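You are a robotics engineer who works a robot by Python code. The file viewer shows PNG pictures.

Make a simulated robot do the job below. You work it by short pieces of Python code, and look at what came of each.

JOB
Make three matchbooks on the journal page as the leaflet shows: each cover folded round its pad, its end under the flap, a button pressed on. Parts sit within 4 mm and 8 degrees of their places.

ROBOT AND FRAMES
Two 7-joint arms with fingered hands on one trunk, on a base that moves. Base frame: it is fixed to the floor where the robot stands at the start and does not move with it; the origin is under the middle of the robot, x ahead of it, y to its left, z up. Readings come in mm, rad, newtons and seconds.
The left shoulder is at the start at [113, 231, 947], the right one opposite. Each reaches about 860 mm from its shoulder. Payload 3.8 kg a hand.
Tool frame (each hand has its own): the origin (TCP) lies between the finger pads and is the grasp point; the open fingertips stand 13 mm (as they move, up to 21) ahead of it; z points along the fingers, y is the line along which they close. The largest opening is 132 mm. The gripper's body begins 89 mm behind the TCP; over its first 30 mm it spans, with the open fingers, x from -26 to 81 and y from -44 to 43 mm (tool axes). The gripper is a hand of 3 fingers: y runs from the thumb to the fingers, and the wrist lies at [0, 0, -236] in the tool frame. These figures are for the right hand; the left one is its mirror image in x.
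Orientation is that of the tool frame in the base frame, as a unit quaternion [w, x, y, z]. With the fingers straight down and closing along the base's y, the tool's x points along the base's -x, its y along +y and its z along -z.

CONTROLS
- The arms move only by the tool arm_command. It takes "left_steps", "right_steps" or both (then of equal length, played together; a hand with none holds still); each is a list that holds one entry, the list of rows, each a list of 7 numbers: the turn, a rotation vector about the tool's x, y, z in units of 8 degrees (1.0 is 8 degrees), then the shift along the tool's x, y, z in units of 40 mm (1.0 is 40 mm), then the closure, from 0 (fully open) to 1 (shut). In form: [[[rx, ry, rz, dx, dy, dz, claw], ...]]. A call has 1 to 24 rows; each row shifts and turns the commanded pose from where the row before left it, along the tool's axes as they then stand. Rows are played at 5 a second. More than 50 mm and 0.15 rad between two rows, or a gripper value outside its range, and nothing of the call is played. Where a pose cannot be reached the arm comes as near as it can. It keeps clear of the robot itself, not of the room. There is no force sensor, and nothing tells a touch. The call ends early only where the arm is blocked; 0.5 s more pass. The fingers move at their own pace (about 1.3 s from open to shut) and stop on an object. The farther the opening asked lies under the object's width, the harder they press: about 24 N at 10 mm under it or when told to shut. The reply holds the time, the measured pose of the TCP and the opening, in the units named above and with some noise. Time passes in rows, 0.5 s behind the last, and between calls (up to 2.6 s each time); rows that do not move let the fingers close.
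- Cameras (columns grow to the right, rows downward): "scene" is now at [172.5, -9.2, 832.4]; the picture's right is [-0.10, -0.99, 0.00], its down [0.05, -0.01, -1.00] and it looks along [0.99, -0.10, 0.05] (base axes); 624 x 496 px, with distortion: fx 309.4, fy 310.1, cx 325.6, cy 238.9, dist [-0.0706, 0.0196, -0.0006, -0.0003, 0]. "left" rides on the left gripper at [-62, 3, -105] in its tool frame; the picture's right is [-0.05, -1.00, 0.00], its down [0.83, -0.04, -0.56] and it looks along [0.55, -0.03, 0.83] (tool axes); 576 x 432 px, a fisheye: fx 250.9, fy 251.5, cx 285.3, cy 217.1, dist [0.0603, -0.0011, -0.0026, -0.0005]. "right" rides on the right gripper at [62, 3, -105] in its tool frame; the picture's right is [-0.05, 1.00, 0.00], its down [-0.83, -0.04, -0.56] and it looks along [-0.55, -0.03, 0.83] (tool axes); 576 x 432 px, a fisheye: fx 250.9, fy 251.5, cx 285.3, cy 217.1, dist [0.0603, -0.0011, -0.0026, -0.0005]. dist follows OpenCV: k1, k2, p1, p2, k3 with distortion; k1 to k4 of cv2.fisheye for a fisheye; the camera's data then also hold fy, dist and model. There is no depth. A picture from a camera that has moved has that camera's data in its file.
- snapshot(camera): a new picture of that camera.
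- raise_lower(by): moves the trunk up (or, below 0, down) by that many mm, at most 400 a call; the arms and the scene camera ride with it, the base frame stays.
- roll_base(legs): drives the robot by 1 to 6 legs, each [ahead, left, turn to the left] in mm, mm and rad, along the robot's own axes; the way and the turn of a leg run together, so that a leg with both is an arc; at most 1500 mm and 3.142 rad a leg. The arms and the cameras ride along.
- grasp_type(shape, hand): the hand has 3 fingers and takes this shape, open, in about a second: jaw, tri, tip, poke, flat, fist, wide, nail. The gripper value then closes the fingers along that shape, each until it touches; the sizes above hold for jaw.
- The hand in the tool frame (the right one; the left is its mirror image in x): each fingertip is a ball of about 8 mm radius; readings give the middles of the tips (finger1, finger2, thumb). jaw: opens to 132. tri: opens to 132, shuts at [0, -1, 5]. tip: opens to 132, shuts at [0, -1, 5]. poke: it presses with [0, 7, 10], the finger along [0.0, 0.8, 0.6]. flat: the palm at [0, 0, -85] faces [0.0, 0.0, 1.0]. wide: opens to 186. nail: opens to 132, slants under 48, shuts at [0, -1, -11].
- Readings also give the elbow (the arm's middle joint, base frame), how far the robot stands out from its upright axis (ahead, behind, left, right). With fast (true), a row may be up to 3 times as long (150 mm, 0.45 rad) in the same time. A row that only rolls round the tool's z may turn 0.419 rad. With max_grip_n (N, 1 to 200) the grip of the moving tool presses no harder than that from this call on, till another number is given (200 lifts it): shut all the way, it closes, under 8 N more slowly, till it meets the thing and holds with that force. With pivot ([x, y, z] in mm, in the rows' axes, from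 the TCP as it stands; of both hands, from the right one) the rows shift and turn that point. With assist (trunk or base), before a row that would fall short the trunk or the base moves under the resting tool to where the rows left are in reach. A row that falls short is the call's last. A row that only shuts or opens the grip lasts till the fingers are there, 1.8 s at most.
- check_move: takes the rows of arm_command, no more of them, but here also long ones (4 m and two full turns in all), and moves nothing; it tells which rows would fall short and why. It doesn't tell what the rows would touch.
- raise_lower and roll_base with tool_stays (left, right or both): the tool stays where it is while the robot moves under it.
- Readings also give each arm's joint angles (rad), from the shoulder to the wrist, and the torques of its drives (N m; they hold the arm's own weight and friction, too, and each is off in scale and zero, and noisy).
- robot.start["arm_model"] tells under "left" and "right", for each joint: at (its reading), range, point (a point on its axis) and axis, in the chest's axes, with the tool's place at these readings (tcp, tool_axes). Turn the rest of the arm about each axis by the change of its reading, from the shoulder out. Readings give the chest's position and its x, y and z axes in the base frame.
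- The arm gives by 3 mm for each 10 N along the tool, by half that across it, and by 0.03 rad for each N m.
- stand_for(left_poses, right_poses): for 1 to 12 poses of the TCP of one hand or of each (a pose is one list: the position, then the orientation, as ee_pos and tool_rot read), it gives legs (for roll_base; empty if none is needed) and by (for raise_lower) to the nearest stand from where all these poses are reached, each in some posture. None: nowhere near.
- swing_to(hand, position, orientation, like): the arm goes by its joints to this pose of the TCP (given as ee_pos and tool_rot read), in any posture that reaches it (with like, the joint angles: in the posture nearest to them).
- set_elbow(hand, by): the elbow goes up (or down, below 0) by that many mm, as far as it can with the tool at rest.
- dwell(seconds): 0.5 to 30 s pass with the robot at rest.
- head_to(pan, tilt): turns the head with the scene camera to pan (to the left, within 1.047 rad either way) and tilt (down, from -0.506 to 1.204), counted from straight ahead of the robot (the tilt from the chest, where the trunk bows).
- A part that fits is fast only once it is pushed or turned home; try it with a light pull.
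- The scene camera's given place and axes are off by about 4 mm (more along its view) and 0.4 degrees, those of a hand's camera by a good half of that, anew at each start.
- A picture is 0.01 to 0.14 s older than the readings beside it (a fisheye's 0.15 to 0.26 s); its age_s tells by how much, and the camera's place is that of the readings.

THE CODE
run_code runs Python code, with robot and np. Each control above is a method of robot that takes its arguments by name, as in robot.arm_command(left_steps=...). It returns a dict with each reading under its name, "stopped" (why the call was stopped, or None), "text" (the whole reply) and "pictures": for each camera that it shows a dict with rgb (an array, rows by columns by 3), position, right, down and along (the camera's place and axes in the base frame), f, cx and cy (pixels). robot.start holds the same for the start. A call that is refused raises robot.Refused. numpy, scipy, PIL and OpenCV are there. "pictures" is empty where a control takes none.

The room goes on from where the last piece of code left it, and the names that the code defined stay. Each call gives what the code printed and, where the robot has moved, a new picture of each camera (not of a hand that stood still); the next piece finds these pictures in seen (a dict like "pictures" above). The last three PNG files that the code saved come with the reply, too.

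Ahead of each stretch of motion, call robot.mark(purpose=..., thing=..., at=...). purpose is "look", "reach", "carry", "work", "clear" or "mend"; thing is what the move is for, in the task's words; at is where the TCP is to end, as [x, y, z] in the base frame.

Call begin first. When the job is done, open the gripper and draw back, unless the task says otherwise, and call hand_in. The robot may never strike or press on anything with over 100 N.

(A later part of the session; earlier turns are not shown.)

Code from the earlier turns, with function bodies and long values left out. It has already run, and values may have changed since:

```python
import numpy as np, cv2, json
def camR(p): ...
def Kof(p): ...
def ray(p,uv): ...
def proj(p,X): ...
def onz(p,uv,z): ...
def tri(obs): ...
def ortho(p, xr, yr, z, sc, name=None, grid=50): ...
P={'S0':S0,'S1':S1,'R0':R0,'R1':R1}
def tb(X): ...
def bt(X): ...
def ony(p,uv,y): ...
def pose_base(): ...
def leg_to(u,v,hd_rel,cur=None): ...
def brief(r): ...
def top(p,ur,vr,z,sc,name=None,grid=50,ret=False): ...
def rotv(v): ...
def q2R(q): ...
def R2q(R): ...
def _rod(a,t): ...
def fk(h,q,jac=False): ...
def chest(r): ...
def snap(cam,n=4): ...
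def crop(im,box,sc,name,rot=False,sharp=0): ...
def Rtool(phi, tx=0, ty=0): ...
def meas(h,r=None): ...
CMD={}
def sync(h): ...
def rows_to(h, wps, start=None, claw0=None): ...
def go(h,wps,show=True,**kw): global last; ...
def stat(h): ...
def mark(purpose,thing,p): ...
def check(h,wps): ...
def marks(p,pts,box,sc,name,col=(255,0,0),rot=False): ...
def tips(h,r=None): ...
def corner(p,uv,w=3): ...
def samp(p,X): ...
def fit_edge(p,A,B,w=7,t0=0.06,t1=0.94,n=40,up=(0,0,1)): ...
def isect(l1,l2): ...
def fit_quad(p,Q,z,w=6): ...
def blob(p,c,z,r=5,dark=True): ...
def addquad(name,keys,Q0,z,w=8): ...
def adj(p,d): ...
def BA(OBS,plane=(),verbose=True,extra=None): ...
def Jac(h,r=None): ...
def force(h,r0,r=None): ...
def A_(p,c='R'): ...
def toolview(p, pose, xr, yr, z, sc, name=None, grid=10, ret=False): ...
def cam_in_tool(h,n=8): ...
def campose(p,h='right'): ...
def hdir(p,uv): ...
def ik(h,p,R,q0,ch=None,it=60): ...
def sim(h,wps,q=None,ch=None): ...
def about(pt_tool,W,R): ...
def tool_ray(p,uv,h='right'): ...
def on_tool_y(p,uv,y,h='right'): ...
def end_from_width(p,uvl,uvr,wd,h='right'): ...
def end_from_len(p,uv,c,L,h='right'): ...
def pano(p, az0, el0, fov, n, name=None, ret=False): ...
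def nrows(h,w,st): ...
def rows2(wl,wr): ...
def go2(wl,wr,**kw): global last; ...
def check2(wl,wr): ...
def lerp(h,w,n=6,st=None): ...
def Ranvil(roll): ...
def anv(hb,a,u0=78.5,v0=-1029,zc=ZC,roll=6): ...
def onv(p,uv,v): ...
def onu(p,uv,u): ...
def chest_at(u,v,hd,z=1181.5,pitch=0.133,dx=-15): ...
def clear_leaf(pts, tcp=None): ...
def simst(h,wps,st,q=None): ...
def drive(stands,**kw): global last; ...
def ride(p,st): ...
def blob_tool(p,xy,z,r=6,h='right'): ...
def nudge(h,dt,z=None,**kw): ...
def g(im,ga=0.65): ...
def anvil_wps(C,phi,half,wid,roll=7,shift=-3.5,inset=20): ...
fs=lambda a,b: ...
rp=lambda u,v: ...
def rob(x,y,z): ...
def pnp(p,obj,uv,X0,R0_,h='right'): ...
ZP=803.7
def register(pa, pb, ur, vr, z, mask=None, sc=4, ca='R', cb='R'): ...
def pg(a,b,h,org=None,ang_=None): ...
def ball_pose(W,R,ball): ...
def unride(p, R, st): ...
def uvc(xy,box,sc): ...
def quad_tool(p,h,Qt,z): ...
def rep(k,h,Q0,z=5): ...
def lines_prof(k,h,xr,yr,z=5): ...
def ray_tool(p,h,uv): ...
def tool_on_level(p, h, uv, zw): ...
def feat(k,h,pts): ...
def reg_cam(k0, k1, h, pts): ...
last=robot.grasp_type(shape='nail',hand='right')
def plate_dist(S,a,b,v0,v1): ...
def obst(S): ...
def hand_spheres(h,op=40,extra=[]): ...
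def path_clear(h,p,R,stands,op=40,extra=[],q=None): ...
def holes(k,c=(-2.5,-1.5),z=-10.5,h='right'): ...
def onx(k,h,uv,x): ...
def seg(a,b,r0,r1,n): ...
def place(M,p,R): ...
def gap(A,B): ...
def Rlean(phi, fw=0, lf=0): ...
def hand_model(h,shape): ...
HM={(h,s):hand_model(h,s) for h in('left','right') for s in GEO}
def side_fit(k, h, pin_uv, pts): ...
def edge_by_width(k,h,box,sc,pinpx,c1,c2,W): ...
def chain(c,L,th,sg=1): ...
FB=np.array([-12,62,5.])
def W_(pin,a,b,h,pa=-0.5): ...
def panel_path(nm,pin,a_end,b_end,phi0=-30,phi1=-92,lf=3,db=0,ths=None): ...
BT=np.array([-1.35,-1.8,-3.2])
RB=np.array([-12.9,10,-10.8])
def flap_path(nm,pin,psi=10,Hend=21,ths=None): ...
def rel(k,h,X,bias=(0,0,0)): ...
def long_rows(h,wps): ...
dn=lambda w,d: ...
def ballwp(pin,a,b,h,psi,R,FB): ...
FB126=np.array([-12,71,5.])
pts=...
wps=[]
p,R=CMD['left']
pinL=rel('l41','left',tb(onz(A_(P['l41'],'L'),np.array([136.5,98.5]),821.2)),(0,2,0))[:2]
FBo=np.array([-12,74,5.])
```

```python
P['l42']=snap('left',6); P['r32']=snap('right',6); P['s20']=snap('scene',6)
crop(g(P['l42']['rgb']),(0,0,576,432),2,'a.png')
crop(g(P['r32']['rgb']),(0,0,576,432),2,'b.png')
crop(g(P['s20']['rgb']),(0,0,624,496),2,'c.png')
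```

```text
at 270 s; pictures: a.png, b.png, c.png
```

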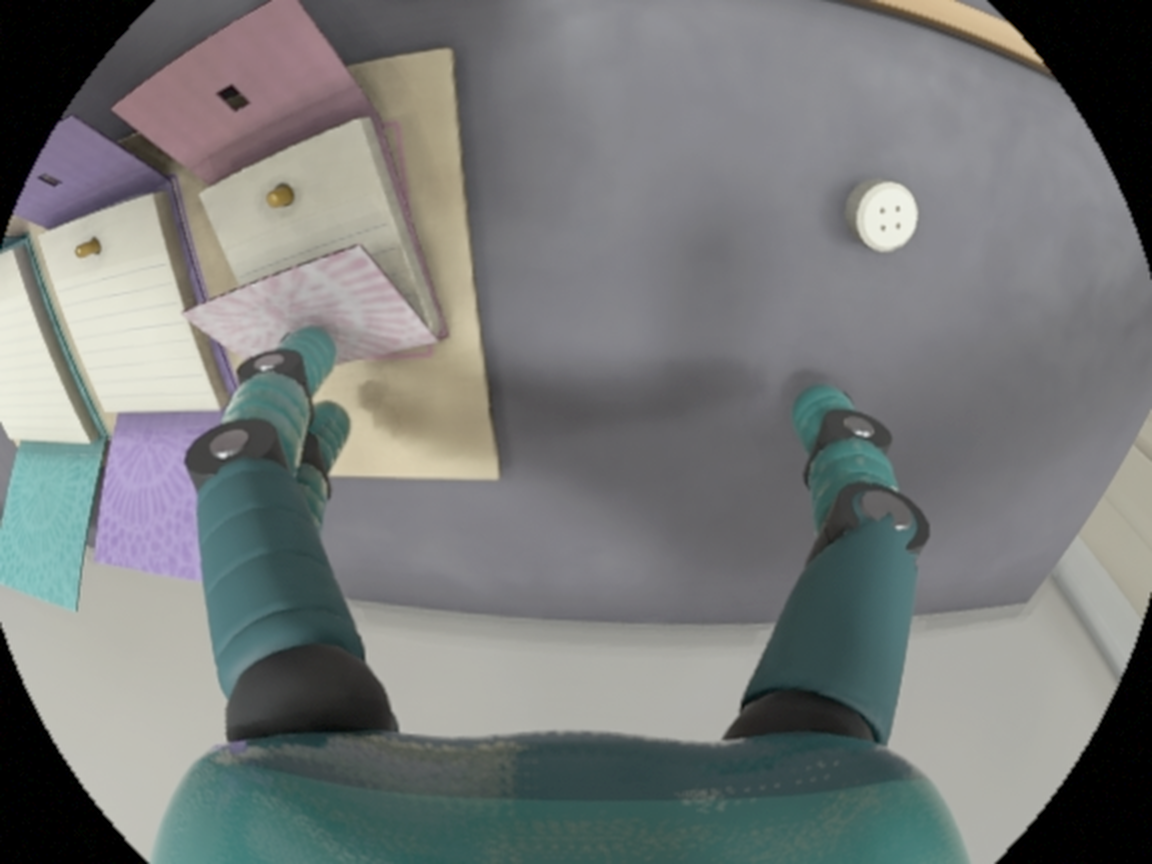

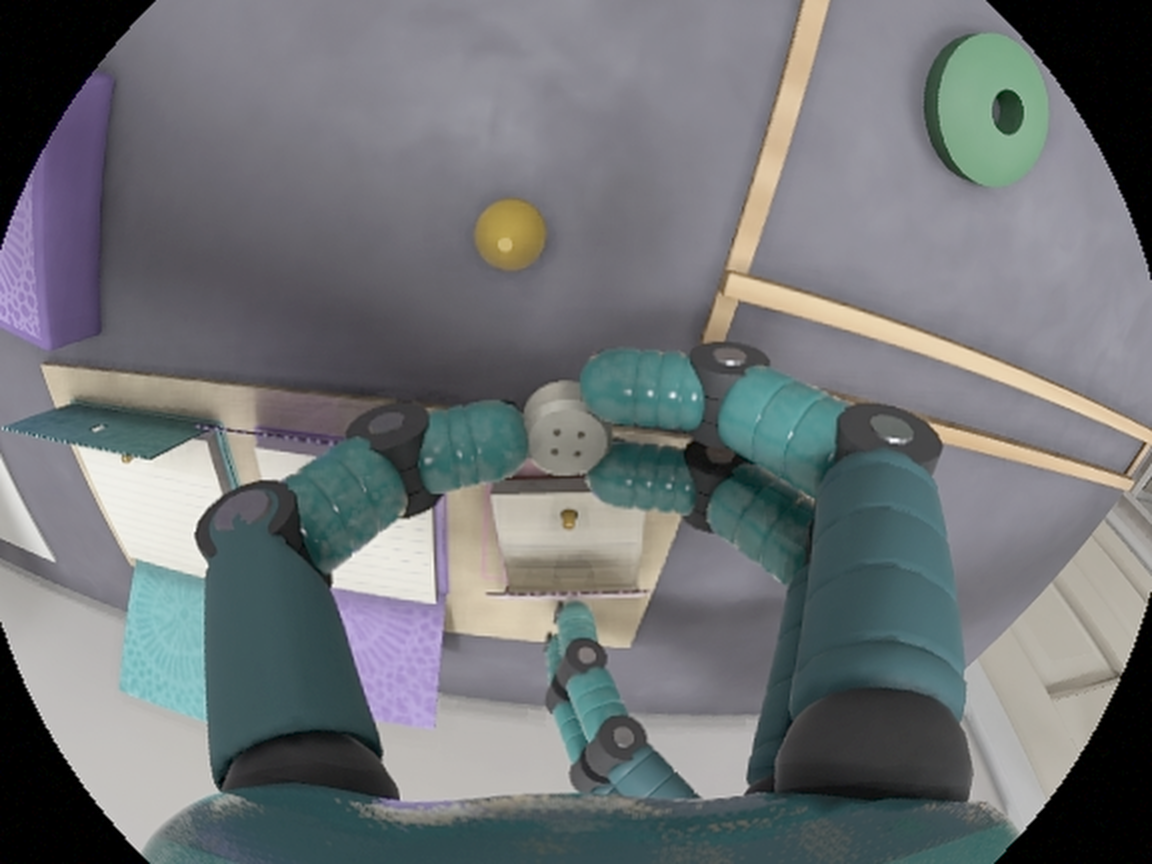

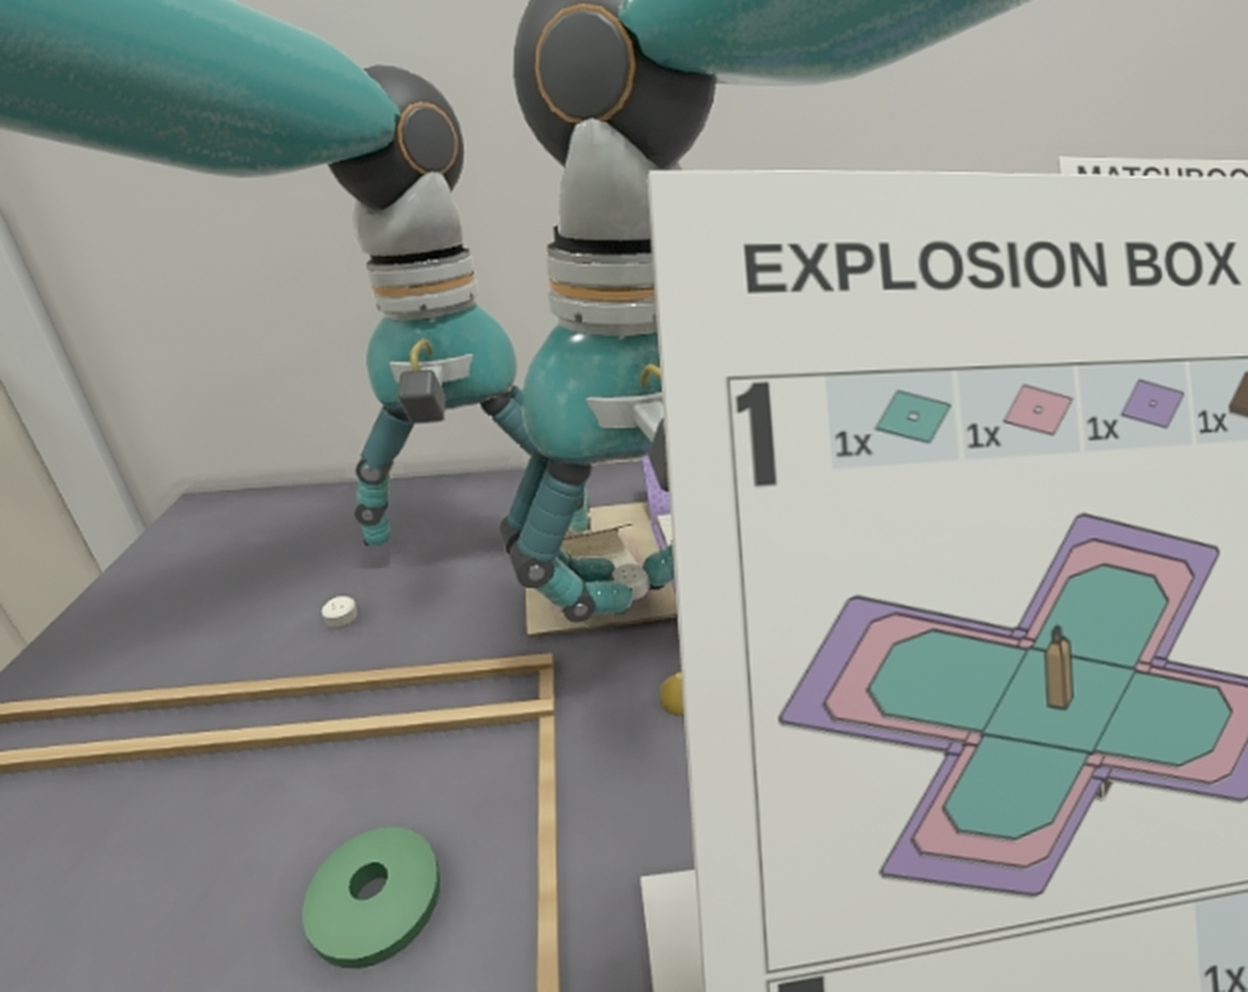

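```python
pl=A_(P['l42'],'L'); pl['rgb']=g(pl['rgb'])
top(pl,(380,560),(-480,-280),ZP,5,'a.png',grid=20)
top(pl,(380,560),(-480,-280),ZP+9,5,'b.png',grid=20)
print(tips('left'),tips('right'),pinL)
```

```text
[[ 467.095 -353.564  834.551]
 [ 491.486 -354.233  835.018]
 [ 484.718 -211.254  828.101]] [[ 342.777 -367.834  867.37 ]
 [ 366.373 -362.441  867.017]
 [ 361.115 -392.569  868.706]] [ 429.123 -360.712]
at 270 s; pictures: a.png, b.png
```

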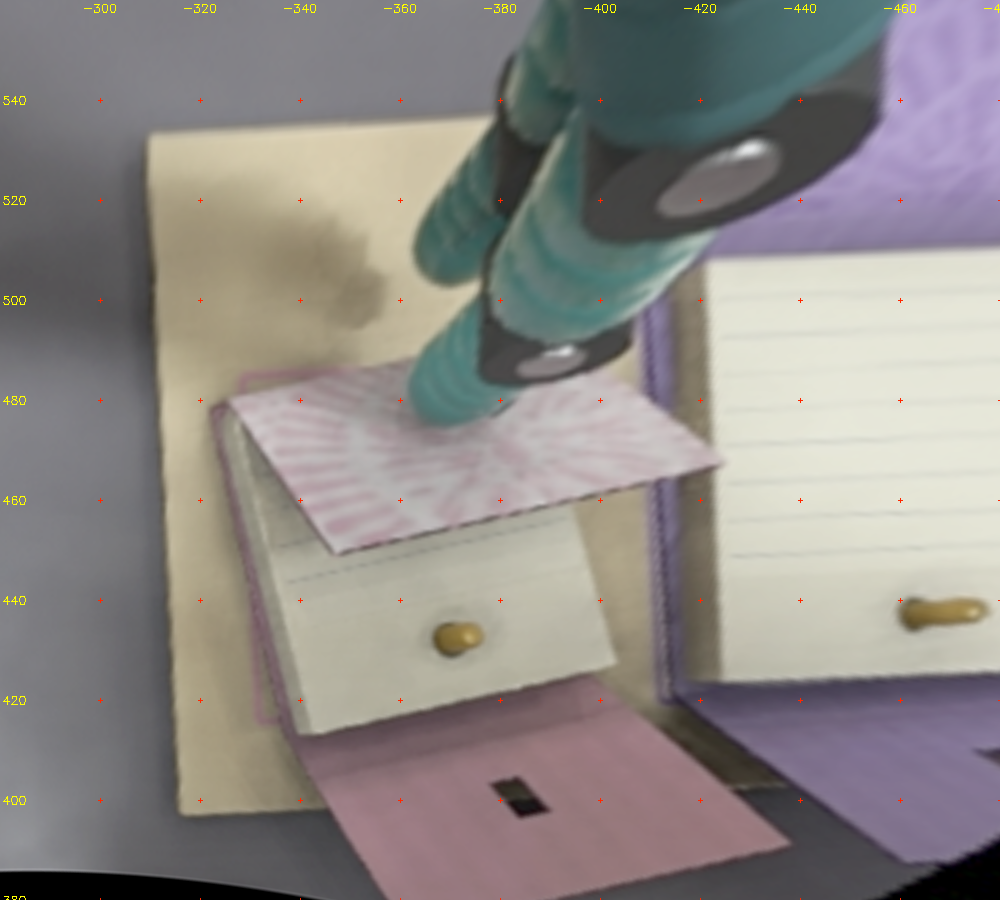

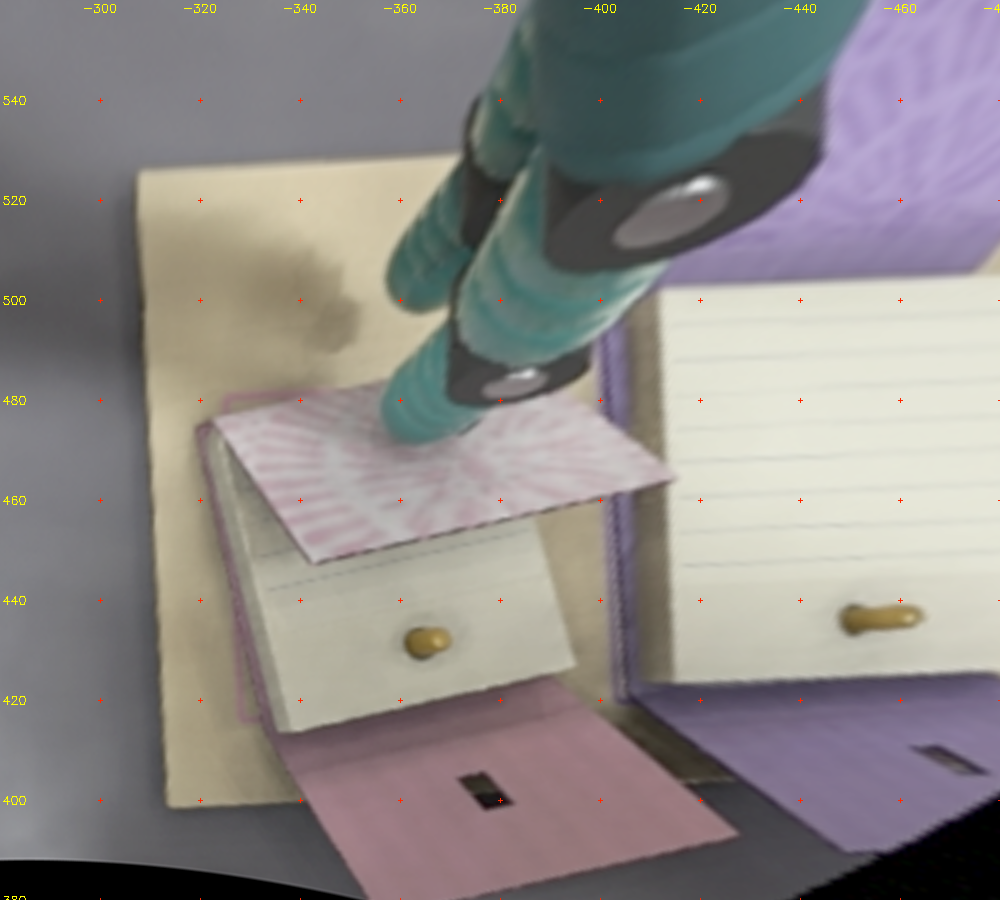

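```python
pinL_=rel('l42','left',(431.6,-364.4,ZP+9),bias=(0,2,0)); print(pinL_,pinL)
def FBop(op): return np.array([-12,8+op/2,5.])
def THop(op): return np.array([0,-9-op/2,4.])
def Rz_(d): return rotv([0,0,np.radians(d)])
def hold_wp(pin,psi,a,b,h,op,dphi=0,lf=3,fw=0):
    R=Rz_(psi+dphi)@Rlean(-90,fw,lf); p=about(FBop(op),W_(pin,a,b,h,psi),R)
    return dict(p=p,R=R,c=1-op/132)
def cc(pin,psi,X):
    d=Rz_(-psi)@(np.array(X,float)-np.r_[pin[0],pin[1],ZP]); return d
p0,R0=CMD['left']; print('now',cc(pinL,12.8,p0+R0@FBop(126)),cc(pinL,12.8,p0+R0@THop(126)))
wps=[]
b0=cc(pinL,12.8,p0+R0@FBop(126)); t0=cc(pinL,12.8,p0+R0@THop(126))[2]
N=14
for i in range(1,N+1):
    f=i/N; s=f*f*(3-2*f); s=0.5*s+0.5*f
    op=126+(33-126)*s; fb=min(1,f*1.6)
    ball=b0+(np.array([34,-2,23.3])-b0)*fb; ht=t0+(13-t0)*min(1,f*1.15)
    lf=np.degrees(np.arcsin((ball[2]+1-ht)/(17+op)))
    w=hold_wp(pinL,12.8,*ball,op,dphi=-14.8*(1-s),lf=lf); wps.append(w)
    print(round(op),round(lf,1),w['p'].round(1),cc(pinL,12.8,w['p']+w['R']@THop(op)).round(1),'gap',round(gap(place(HM['left','j108' if op>70 else 'nail'],w['p'],w['R']),place(HM['right','nail'],*CMD['right']))[0],1))
sim('left',wps[::3]+[wps[-1]])
print(check('left',wps))
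```

```text
[ 429.706 -363.414  812.547] [ 429.123 -360.712]
now [39.269 -0.817 31.   ] [ 87.368 134.234  24.541]
122 3.1 [ 480.7 -284.2  835.1] [ 84.3 130.7  23.6] gap 48.8
117 3.3 [ 479.1 -286.9  834.2] [ 80.6 126.2  22.6] gap 45.1
111 3.4 [ 477.4 -290.1  833.2] [ 76.4 120.6  21.7] gap 40.9
103 3.7 [ 475.7 -293.6  832.3] [ 72.  114.3  20.7] gap 36.5
96 4.0 [ 474.1 -297.5  831.4] [ 67.6 107.3  19.8] gap 31.8
88 4.3 [ 472.5 -301.6  830.5] [63.4 99.9 18.9] gap 27.1
80 4.7 [ 471.1 -305.7  829.6] [59.4 92.1 17.9] gap 22.5
71 5.2 [ 469.9 -309.9  828.7] [55.7 84.3 17. ] gap 18.3
63 5.9 [ 469.1 -314.   827.9] [52.6 76.6 16. ] gap 14.9
56 7.3 [ 468.8 -317.6  827.4] [50.5 69.2 15.1] gap 12.8
48 9.0 [ 468.7 -320.9  826.9] [48.8 62.2 14.1] gap 11.3
42 10.8 [ 468.7 -323.8  826.4] [47.5 56.  13.1] gap 10.2
37 12.1 [ 468.8 -326.2  826.3] [46.6 50.9 13. ] gap 9.1
33 13.1 [ 468.9 -328.1  826.3] [46.  46.9 13. ] gap 8.4
[ 481. -284.  835.] q [ 1.52  0.52 -1.5   0.98  1.66 -1.25 -0.75] e 0.0 elbow [ 270.  -75. 1151.] wrist [ 481. -271. 1071.]
[ 476. -294.  832.] q [ 1.52  0.52 -1.5   1.    1.66 -1.24 -0.68] e 0.1 elbow [ 270.  -77. 1150.] wrist [ 475. -278. 1068.]
[ 471. -306.  830.] q [ 1.51  0.51 -1.5   1.01  1.65 -1.22 -0.59] e 0.0 elbow [ 270.  -80. 1148.] wrist [ 469. -286. 1065.]
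[ 469. -318.  827.] q [ 1.5   0.51 -1.49  1.04  1.65 -1.17 -0.5 ] e 0.0 elbow [ 269.  -77. 1145.] wrist [ 464. -288. 1062.]
[ 469. -326.  826.] q [ 1.47  0.55 -1.47  1.1   1.65 -1.1  -0.45] e 0.0 elbow [ 268.  -63. 1141.] wrist [ 458. -278. 1058.]
[ 469. -328.  826.] q [ 1.47  0.56 -1.46  1.11  1.64 -1.08 -0.43] e 0.1 elbow [ 267.  -60. 1140.] wrist [ 457. -276. 1057.]
every row is in reach
left fingertips at the last pose, as now bent (base frame): [[1354.0, 73.0, 836.0], [1376.0, 83.0, 838.0], [1306.0, 205.0, 806.0]]
at 270 s; pictures: scene
```

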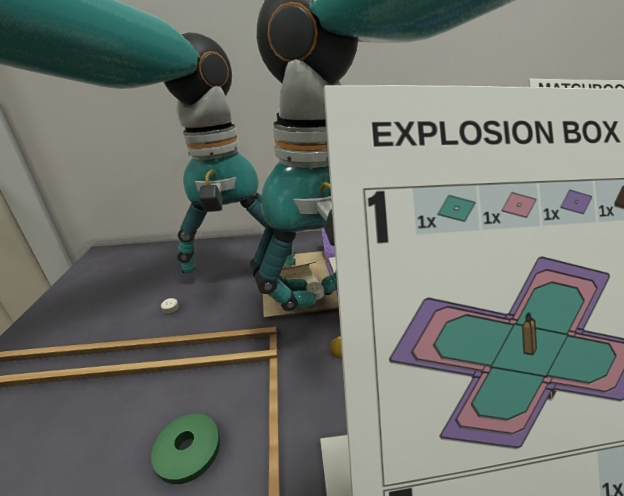

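```python
pinL=np.array([429.4,-361.7])
b0=cc(pinL,12.8,p0+R0@FBop(126)); wps=[]
N=13
for i in range(1,N+1):
    f=i/N; s=f*f*(3-2*f); s=0.4*s+0.6*f
    op=126+(30-126)*s; fb=min(1,f*1.6)
    ball=b0+(np.array([34,-2,23.3])-b0)*fb; ht=t0+(13-t0)*min(1,f*1.1)
    lf=np.degrees(np.arcsin((ball[2]+1-ht)/(17+op)))
    w=hold_wp(pinL,12.8,*ball,op,dphi=-14.8*(1-s),lf=lf); wps.append(w)
print(lf,[round(132*(1-w['c']),1) for w in wps])
for ps in (12.8,6,0):
    w=hold_wp(pinL,ps,34,-2,23.3,30,lf=lf); print(ps,gap(place(HM['left','nail'],w['p'],w['R']),place(HM['right','nail'],*CMD['right'])))
free0=last
mark('mend','pink cover',wps[-1]['p'])
go('left',wps[:8])
print(cc(pinL,12.8,tips('left')[0]),cc(pinL,12.8,tips('left')[2]))
if abs(last['left_opening']-132*(1-wps[7]['c']))<6:
    go('left',wps[8:]+[dict(n=1)])
    print(cc(pinL,12.8,tips('left')[0]),cc(pinL,12.8,tips('left')[2]))
P['l43']=snap('left',6); P['r33']=snap('right',6)
pl=A_(P['l43'],'L'); pl['rgb']=g(pl['rgb'])
top(pl,(380,560),(-480,-280),ZP+9,5,'a.png',grid=20)
crop(g(P['r33']['rgb']),(200,200,400,360),5,'b.png',rot=True)
```

```text
13.911656952811414 [120.9, 114.7, 107.5, 99.6, 91.2, 82.4, 73.6, 64.8, 56.4, 48.5, 41.3, 35.1, 30.0]
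12.8 (np.float64(8.09872880976581), np.int64(70), np.int64(33))
6 (np.float64(14.017692616255864), np.int64(70), np.int64(33))
0 (np.float64(19.26878265394616), np.int64(70), np.int64(33))
t 271.8 left tcp [ 467.7 -314.7  828.8] err [-2.  -0.5  0.5] roterr [ 0.  -0.  -0.2] open 107.7 tips [[-11.8, 61.0, 6.5], [11.4, 56.5, 6.7], [-0.4, -57.5, 5.3]] 
   q [1.524, 0.506, -1.517, 1.028, 1.665, -1.194, -0.536] tau [17.24, 4.9, 5.51, -0.8, 0.07, -0.01, -0.12] elbow [ 271.  -83. 1151.] chest [-116. -321. 1182.]
[ 30.105 -22.552  24.313] [52.817 93.899 14.462]
at 273 s; pictures: scene, left, a.png, b.png
```

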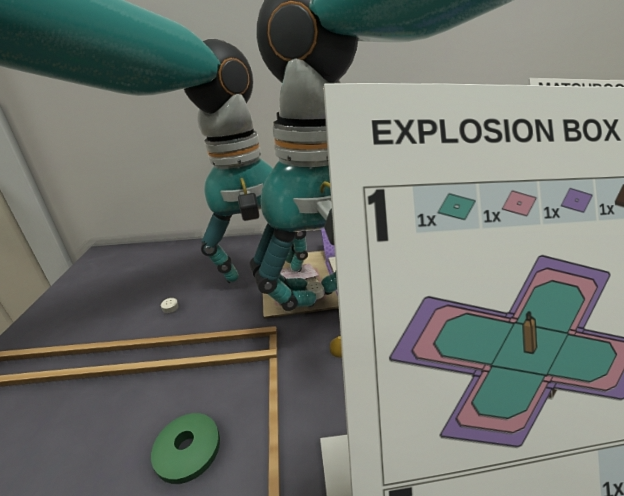

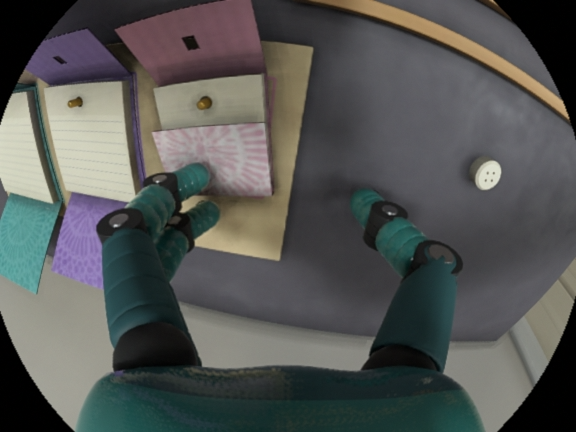

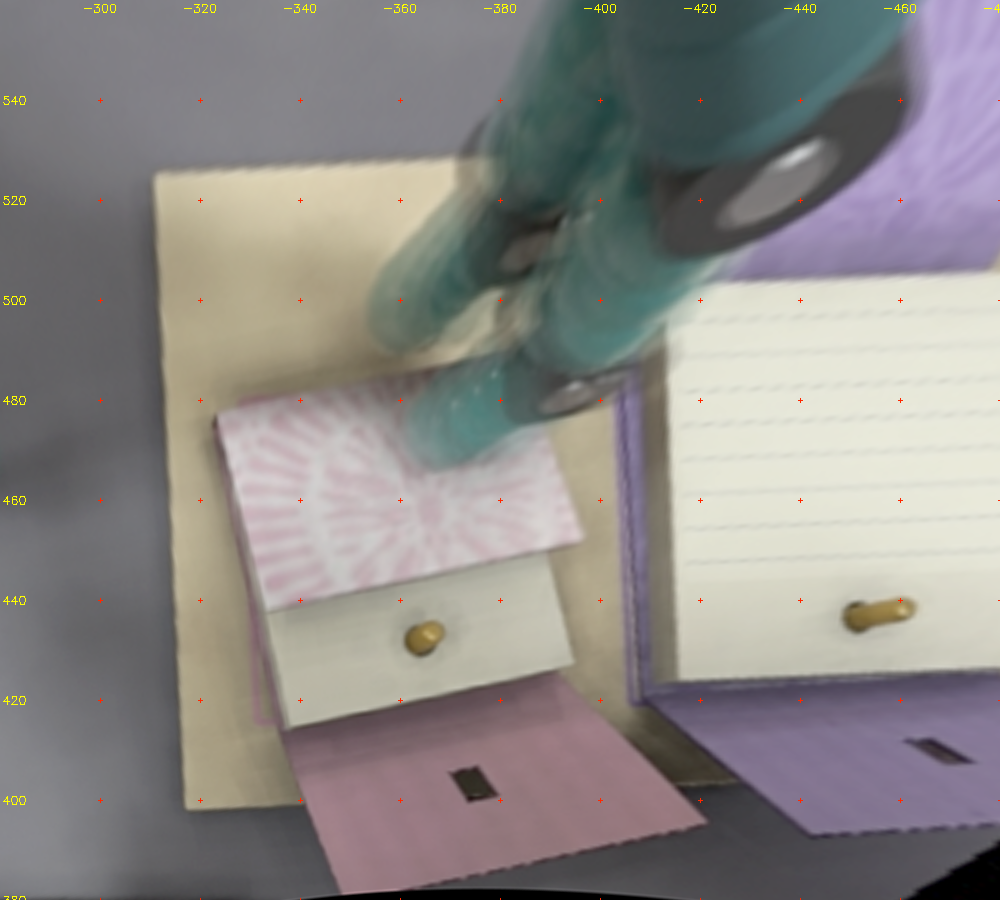

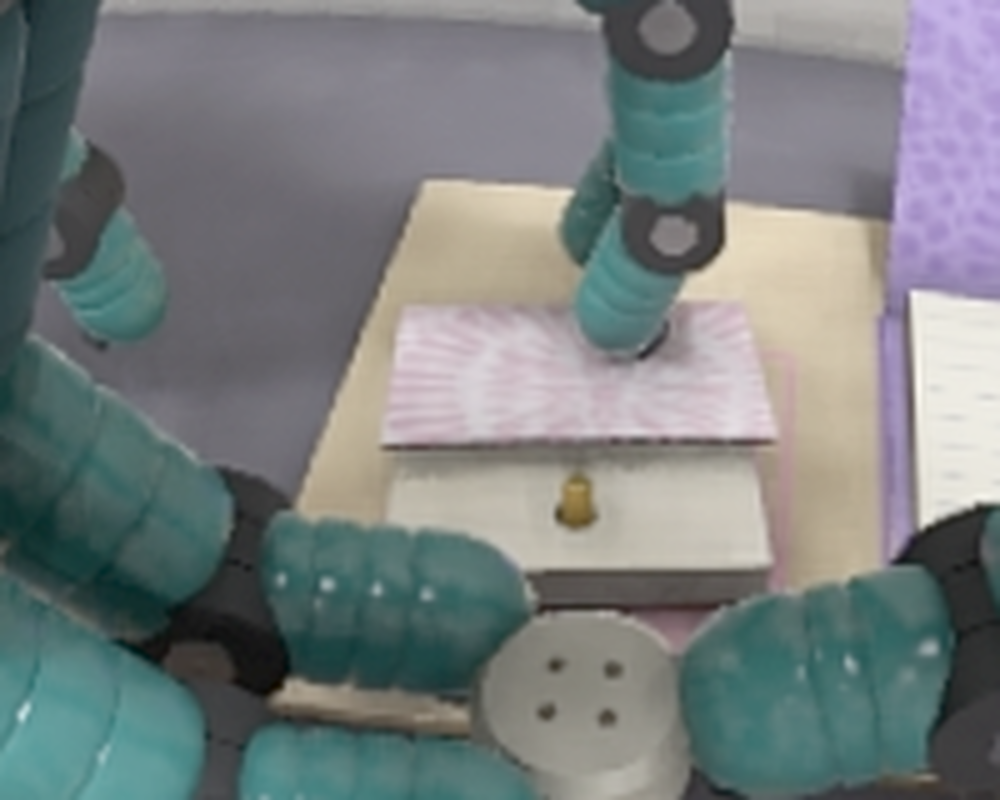

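```python
r=robot.snapshot(camera='left'); print([k for k in r.keys()]); print(r['text'][:600])
P['l44']=snap('left',6)
pl=A_(P['l44'],'L'); pl['rgb']=g(pl['rgb'])
top(pl,(380,560),(-480,-280),ZP+9,5,'a.png',grid=20)
```

```text
['stopped', 'text', 'taken', 'pictures']
taken
at 273 s; pictures: a.png
```

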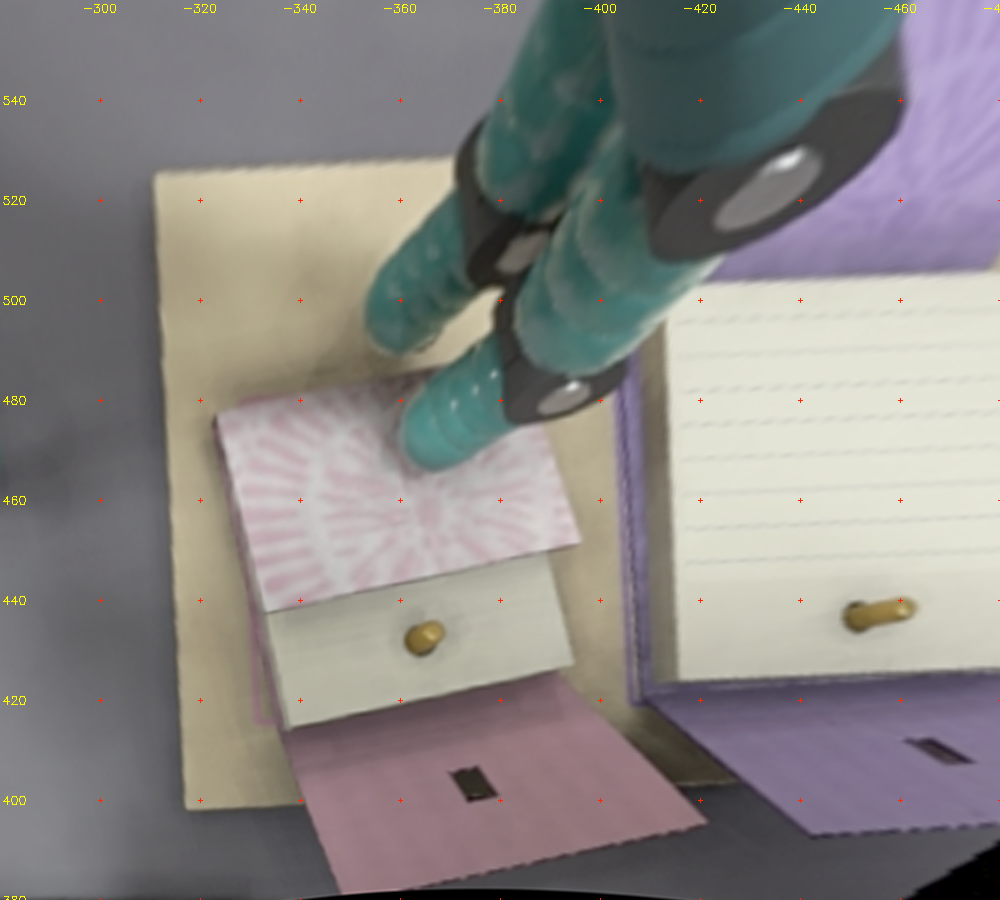

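```python
go('left',[dict(n=1)],max_grip_n=30)
for t in tips('left'): print(cc(pinL,12.8,t))
```

```text
t 274.0 left tcp [ 467.6 -314.2  828.7] err [-2.1 -0.1  0.4] roterr [ 0.2 -0.1 -0.1] open 64.0 tips [[-11.7, 40.5, 5.5], [12.0, 39.8, 5.2], [-0.4, -41.2, 4.2]] 
   q [1.524, 0.506, -1.517, 1.028, 1.665, -1.194, -0.536] tau [16.91, 5.01, 6.06, -0.08, 0.13, 0.08, -0.08] elbow [ 271.  -83. 1151.] chest [-116. -321. 1182.]
[32.174 -1.705 23.204]
[55.833 -3.261 23.498]
[51.268 78.306 17.042]
at 274 s; pictures: scene, left
```

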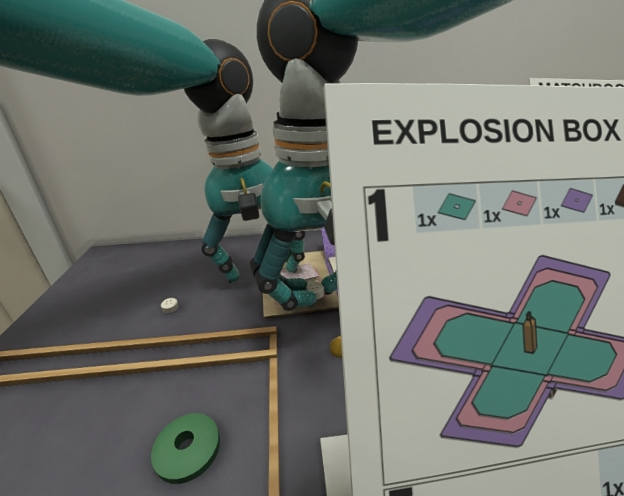

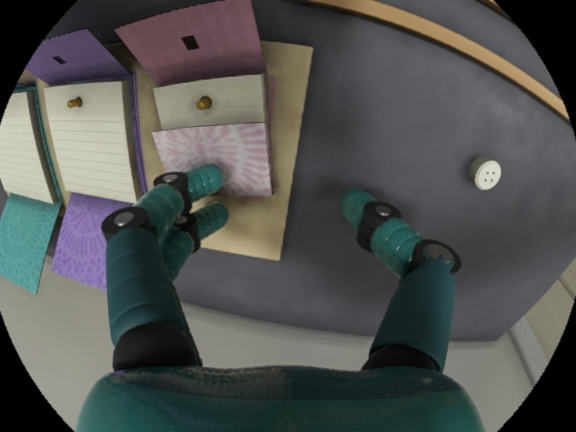

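```python
go('left',wps[8:]+[dict(n=1)])
for t in tips('left'): print(cc(pinL,12.8,t))
P['l45']=snap('left',6); P['r34']=snap('right',6)
pl=A_(P['l45'],'L'); pl['rgb']=g(pl['rgb'])
top(pl,(380,560),(-480,-280),ZP+11,5,'a.png',grid=20)
crop(g(P['r34']['rgb']),(200,200,400,360),5,'b.png',rot=True)
```

```text
t 275.6 left tcp [ 468.3 -329.2  826.9] err [-1.2  1.3  0.6] roterr [ 0.  -0.1  0. ] open 30.5 tips [[-12.1, 28.2, 6.4], [11.9, 21.8, 5.0], [0.1, -23.3, 4.7]] 
   q [1.47, 0.571, -1.468, 1.131, 1.649, -1.058, -0.428] tau [16.8, 4.71, 6.44, -0.25, 0.17, 0.2, -0.04] elbow [ 266.  -56. 1140.] chest [-116. -321. 1182.]
[33.066 -5.894 23.746]
[57.062  0.671 23.605]
[45.25  44.513 13.038]
at 276 s; pictures: scene, left, a.png, b.png
```

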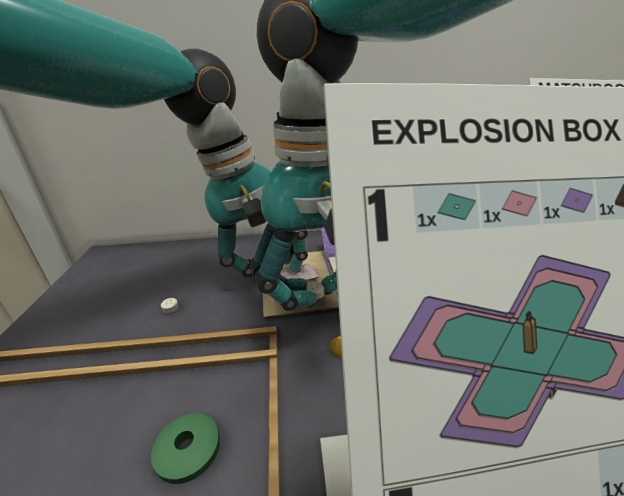

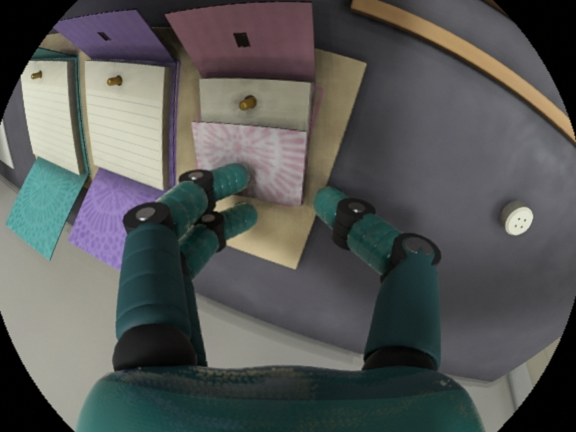

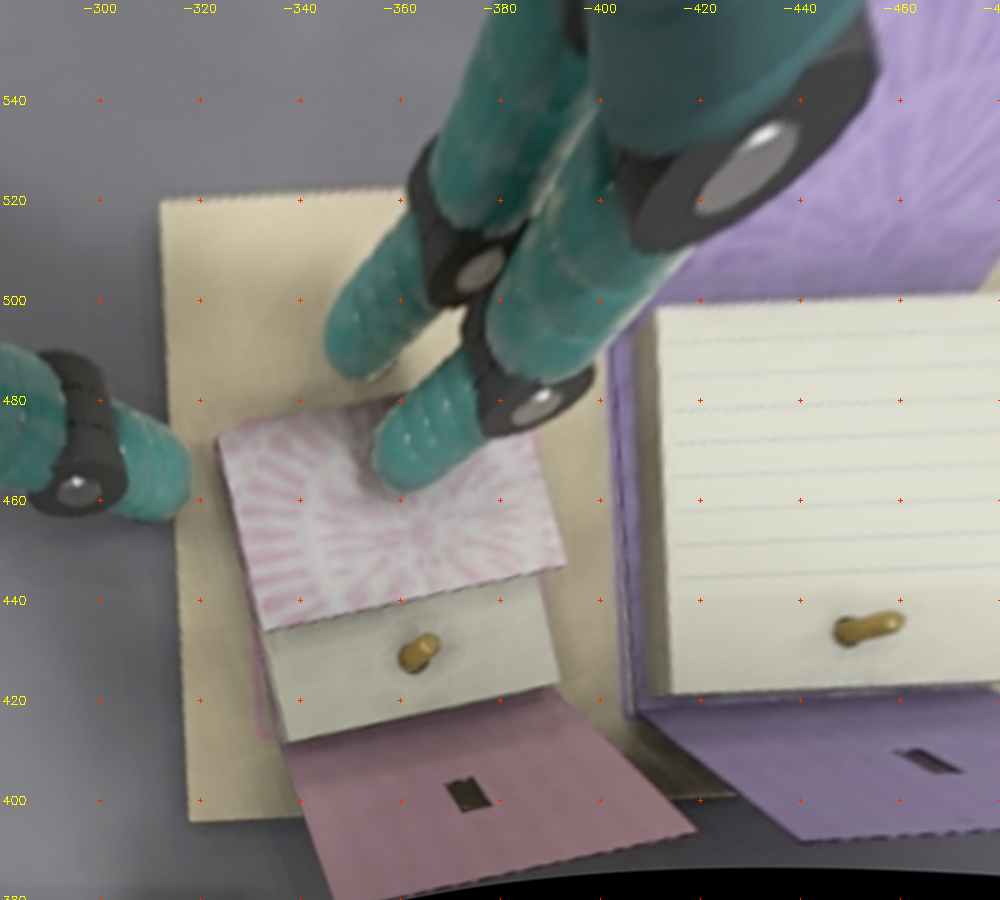

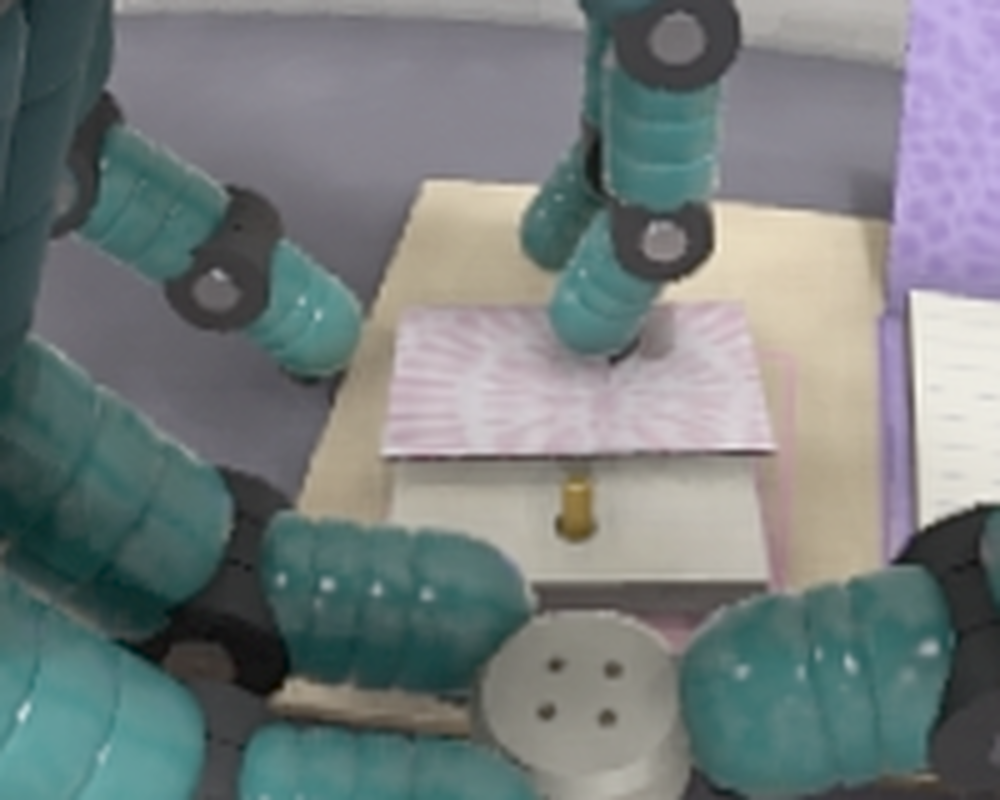

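```python
w1=hold_wp(pinL,12.0,34,-2.0,23.0,25,lf=15.2)
ws=[dict(w1,n=2)]+[dict(hold_wp(pinL,ps,34,-2.8,23.0,25,lf=15.2),n=1) for ps in (10.5,9,7.5,6,4.7,3.8)]+[dict(n=1)]
print(cc(pinL,3.8,ws[-2]['p']+ws[-2]['R']@THop(25)))
mark('mend','pink cover',ws[-2]['p'])
go('left',ws)
for t in tips('left'): print(cc(pinL,3,t))
P['l46']=snap('left',6); P['r35']=snap('right',6)
pl=A_(P['l46'],'L'); pl['rgb']=g(pl['rgb'])
top(pl,(380,560),(-480,-280),ZP+11,5,'a.png',grid=20)
crop(g(P['r35']['rgb']),(200,200,400,360),5,'b.png',rot=True)
```

```text
[46.    37.993 12.953]
t 277.9 left tcp [ 472.7 -340.9  826.4] err [-1.4 -0.5  0.2] roterr [-0.1 -0.1 -0.2] open 24.5 tips [[-12.5, 20.7, 5.1], [11.7, 19.9, 4.6], [-0.6, -21.9, 4.6]] 
   q [1.457, 0.518, -1.422, 1.019, 1.698, -1.094, -0.672] tau [16.54, 5.42, 5.74, 0.35, 0.18, 0.24, 0.03] elbow [ 269.  -74. 1130.] chest [-116. -321. 1182.]
[32.002 -2.953 23.234]
[56.192 -1.802 23.539]
[43.495 38.384 12.475]
at 278 s; pictures: scene, left, a.png, b.png
```

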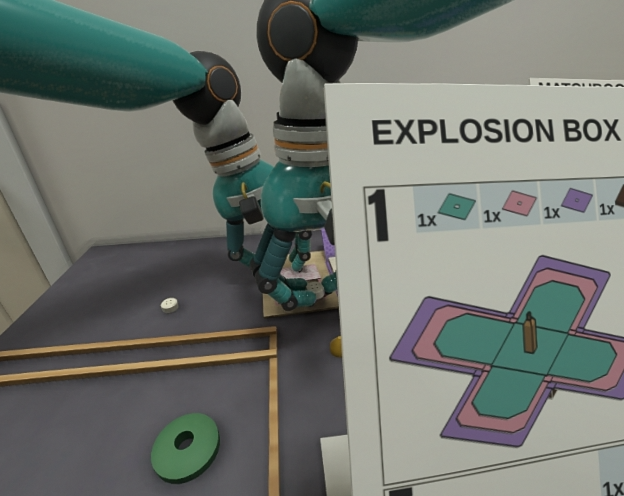

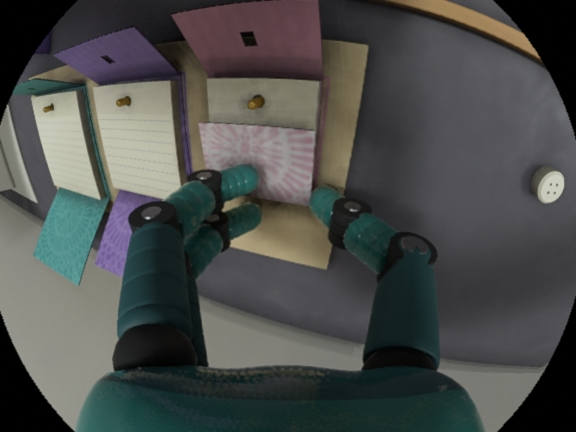

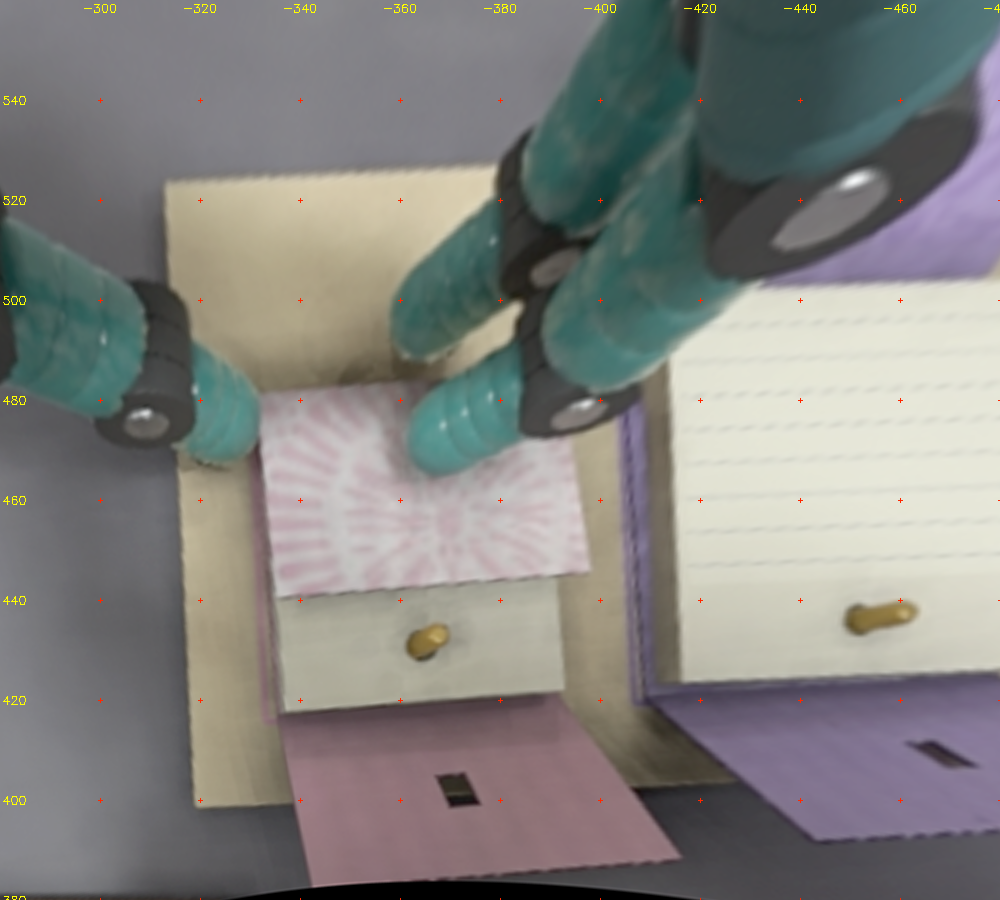

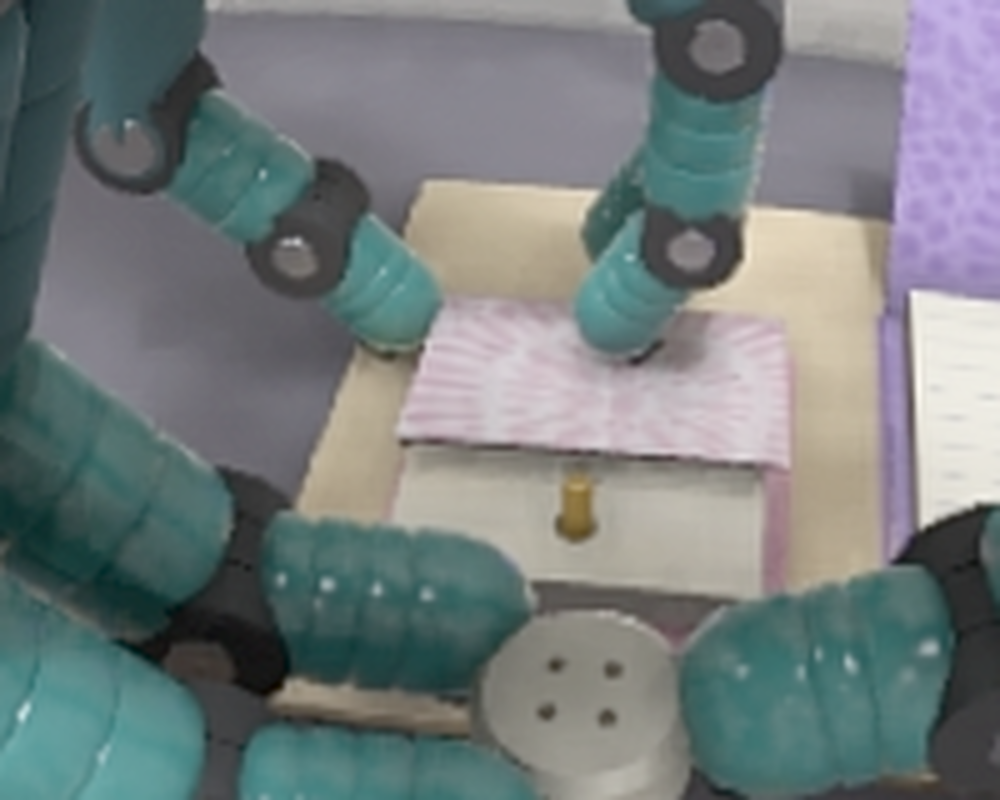

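```python
PA=2.9
pr=A_(P['r35'],'R')
box=np.array((200,200,400,360))
def uvr(xy,box,sc): return np.array([box[2]-xy[0]/sc-0.5,box[3]-xy[1]/sc-0.5])
tipX=tb(onz(pr,uvr((577,484),box,5),821.0)); baseX=tb(onz(pr,uvr((577,524),box,5),ZP+9.4))
print('pin tip',tipX,'base',baseX)
pinR=rel('r35','right',tipX,bias=(0,1.3,0)); print('pinR',pinR, rel('r35','right',baseX,bias=(0,1.3,0)))
print(holes('r35',(-3.5,-1.8)),BT,RB,campose(P['r35'],'right')[0],CMD['right'][0])
def flap_wps(pin,pa,pts,psi=14):
    R=Rtool(90+pa+psi); return [dict(p=about(BT,W_(pin,a,0,H,pa),R),R=R) for a,H in pts]
R=Rtool(104); print('lead,up',(R@(RB-BT)))
pts=[(-59,21),(-50,24),(-42,27),(-34,29.5),(-26,30.5),(-18,30.5),(-11,29),(-5,26.5),(0,23.5)]
fw=flap_wps(pinR,PA,pts)
for dphi,lf in((-5,3),(-10,3),(-15,3),(-10,0)):
    hw=hold_wp(pinL,PA,36,0,22,132,dphi=dphi,lf=lf)
    print(dphi,lf,'thumb',cc(pinL,PA,hw['p']+hw['R']@THop(132)).round(1),[round(gap(place(HM['left','open'],hw['p'],hw['R']),place(HM['right','nail'],w['p']-[0,0,dz],w['R']))[0],1) for w,dz in((fw[-3],0),(fw[-1],0),(fw[-1],12))])
    sim('left',[hw])
sim('right',[fw[0],fw[-1]])
```

```text
pin tip [ 427.833 -363.178  821.   ] base [ 426.88  -363.362  813.1  ]
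pinR [ 429.501 -363.545  820.097] [ 428.521 -363.718  812.2  ]
(array([-3.67, -1.8 ]), np.float64(3.649), 4) [-1.35 -1.8  -3.2 ] [-12.9  10.  -10.8] [ 355.522 -375.378  856.174] [ 357.578 -376.848  855.5  ]
lead,up [ 8.352 14.244  7.6  ]
-5 3 thumb [ 60.9 147.2  15.2] [np.float64(13.7), np.float64(12.4), np.float64(12.0)]
[ 480. -286.  827.] q [ 1.51  0.51 -1.5   0.96  1.66 -1.24 -0.77] e 0.1 elbow [ 270.  -79. 1147.] wrist [ 481. -274. 1063.]
-10 3 thumb [ 73.7 144.5  15.2] [np.float64(18.4), np.float64(13.2), np.float64(12.8)]
[ 486. -288.  827.] q [ 1.51  0.48 -1.5   0.89  1.67 -1.26 -0.9 ] e 0.0 elbow [ 270.  -88. 1144.] wrist [ 488. -275. 1063.]
-15 3 thumb [ 86.1 140.7  15.2] [np.float64(21.1), np.float64(14.0), np.float64(13.6)]
[ 493. -290.  827.] q [ 1.51  0.45 -1.49  0.82  1.68 -1.27 -1.02] e 0.0 elbow [ 269.  -99. 1142.] wrist [ 495. -278. 1063.]
-10 0 thumb [ 73.7 144.7  23. ] [np.float64(12.3), np.float64(6.6), np.float64(6.8)]
[ 486. -288.  831.] q [ 1.54  0.46 -1.52  0.88  1.65 -1.29 -0.87] e 0.0 elbow [ 270.  -98. 1148.] wrist [ 487. -288. 1067.]
[ 369. -365.  822.] q [ 1.65  0.43 -1.71  1.33  1.66 -1.14 -0.74] e 0.0 elbow [ 224. -597. 1179.] wrist [ 369. -365. 1058.]
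[ 428. -362.  824.] q [ 1.63  0.29 -1.66  0.96  1.74 -1.21 -1.  ] e 0.0 elbow [ 225. -557. 1161.] wrist [ 428. -362. 1060.]
at 278 s; pictures: none, as the robot has not moved
```

```python
ws=[dict(hold_wp(pinL,2.2,34,-2.9,23.0,25,lf=15.2),n=1)]
N=11
for i in range(1,N+1):
    f=i/N; s=f*f*(3-2*f); s=0.4*s+0.6*f
    op=25+(132-25)*s; ball=np.array([34,-3.3,23.0])+np.array([2,3.3,-1])*s; ht=13+2.2*s
    lf=np.degrees(np.arcsin((ball[2]+1-ht)/(17+op)))
    ws.append(hold_wp(pinL,PA,*ball,op,dphi=-8*s,lf=lf))
mark('work','pink cover end panel',ws[-1]['p'])
go('left',ws+[dict(n=1)])
for t in tips('left'): print(cc(pinL,PA,t))
P['l47']=snap('left',6); P['r36']=snap('right',6)
pl=A_(P['l47'],'L'); pl['rgb']=g(pl['rgb'])
top(pl,(380,560),(-480,-280),ZP+11,5,'a.png',grid=20)
crop(g(P['r36']['rgb']),(200,200,400,360),5,'b.png',rot=True)
```

```text
t 281.0 left tcp [ 481.9 -285.2  827.6] err [-2.   1.9  0.8] roterr [-0.1  0.1  0.1] open 132.1 tips [[-12.3, 80.7, 3.4], [11.5, 74.3, 5.2], [0.1, -74.9, 4.1]] 
   q [1.517, 0.503, -1.511, 0.934, 1.676, -1.243, -0.84] tau [17.45, 4.88, 5.6, -0.51, 0.07, -0.05, -0.02] elbow [ 272.  -84. 1148.] chest [-116. -321. 1182.]
[33.087 -4.6   24.878]
[57.522 -1.625 22.702]
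[ 66.631 147.575  15.763]
at 281 s; pictures: scene, left, a.png, b.png
```

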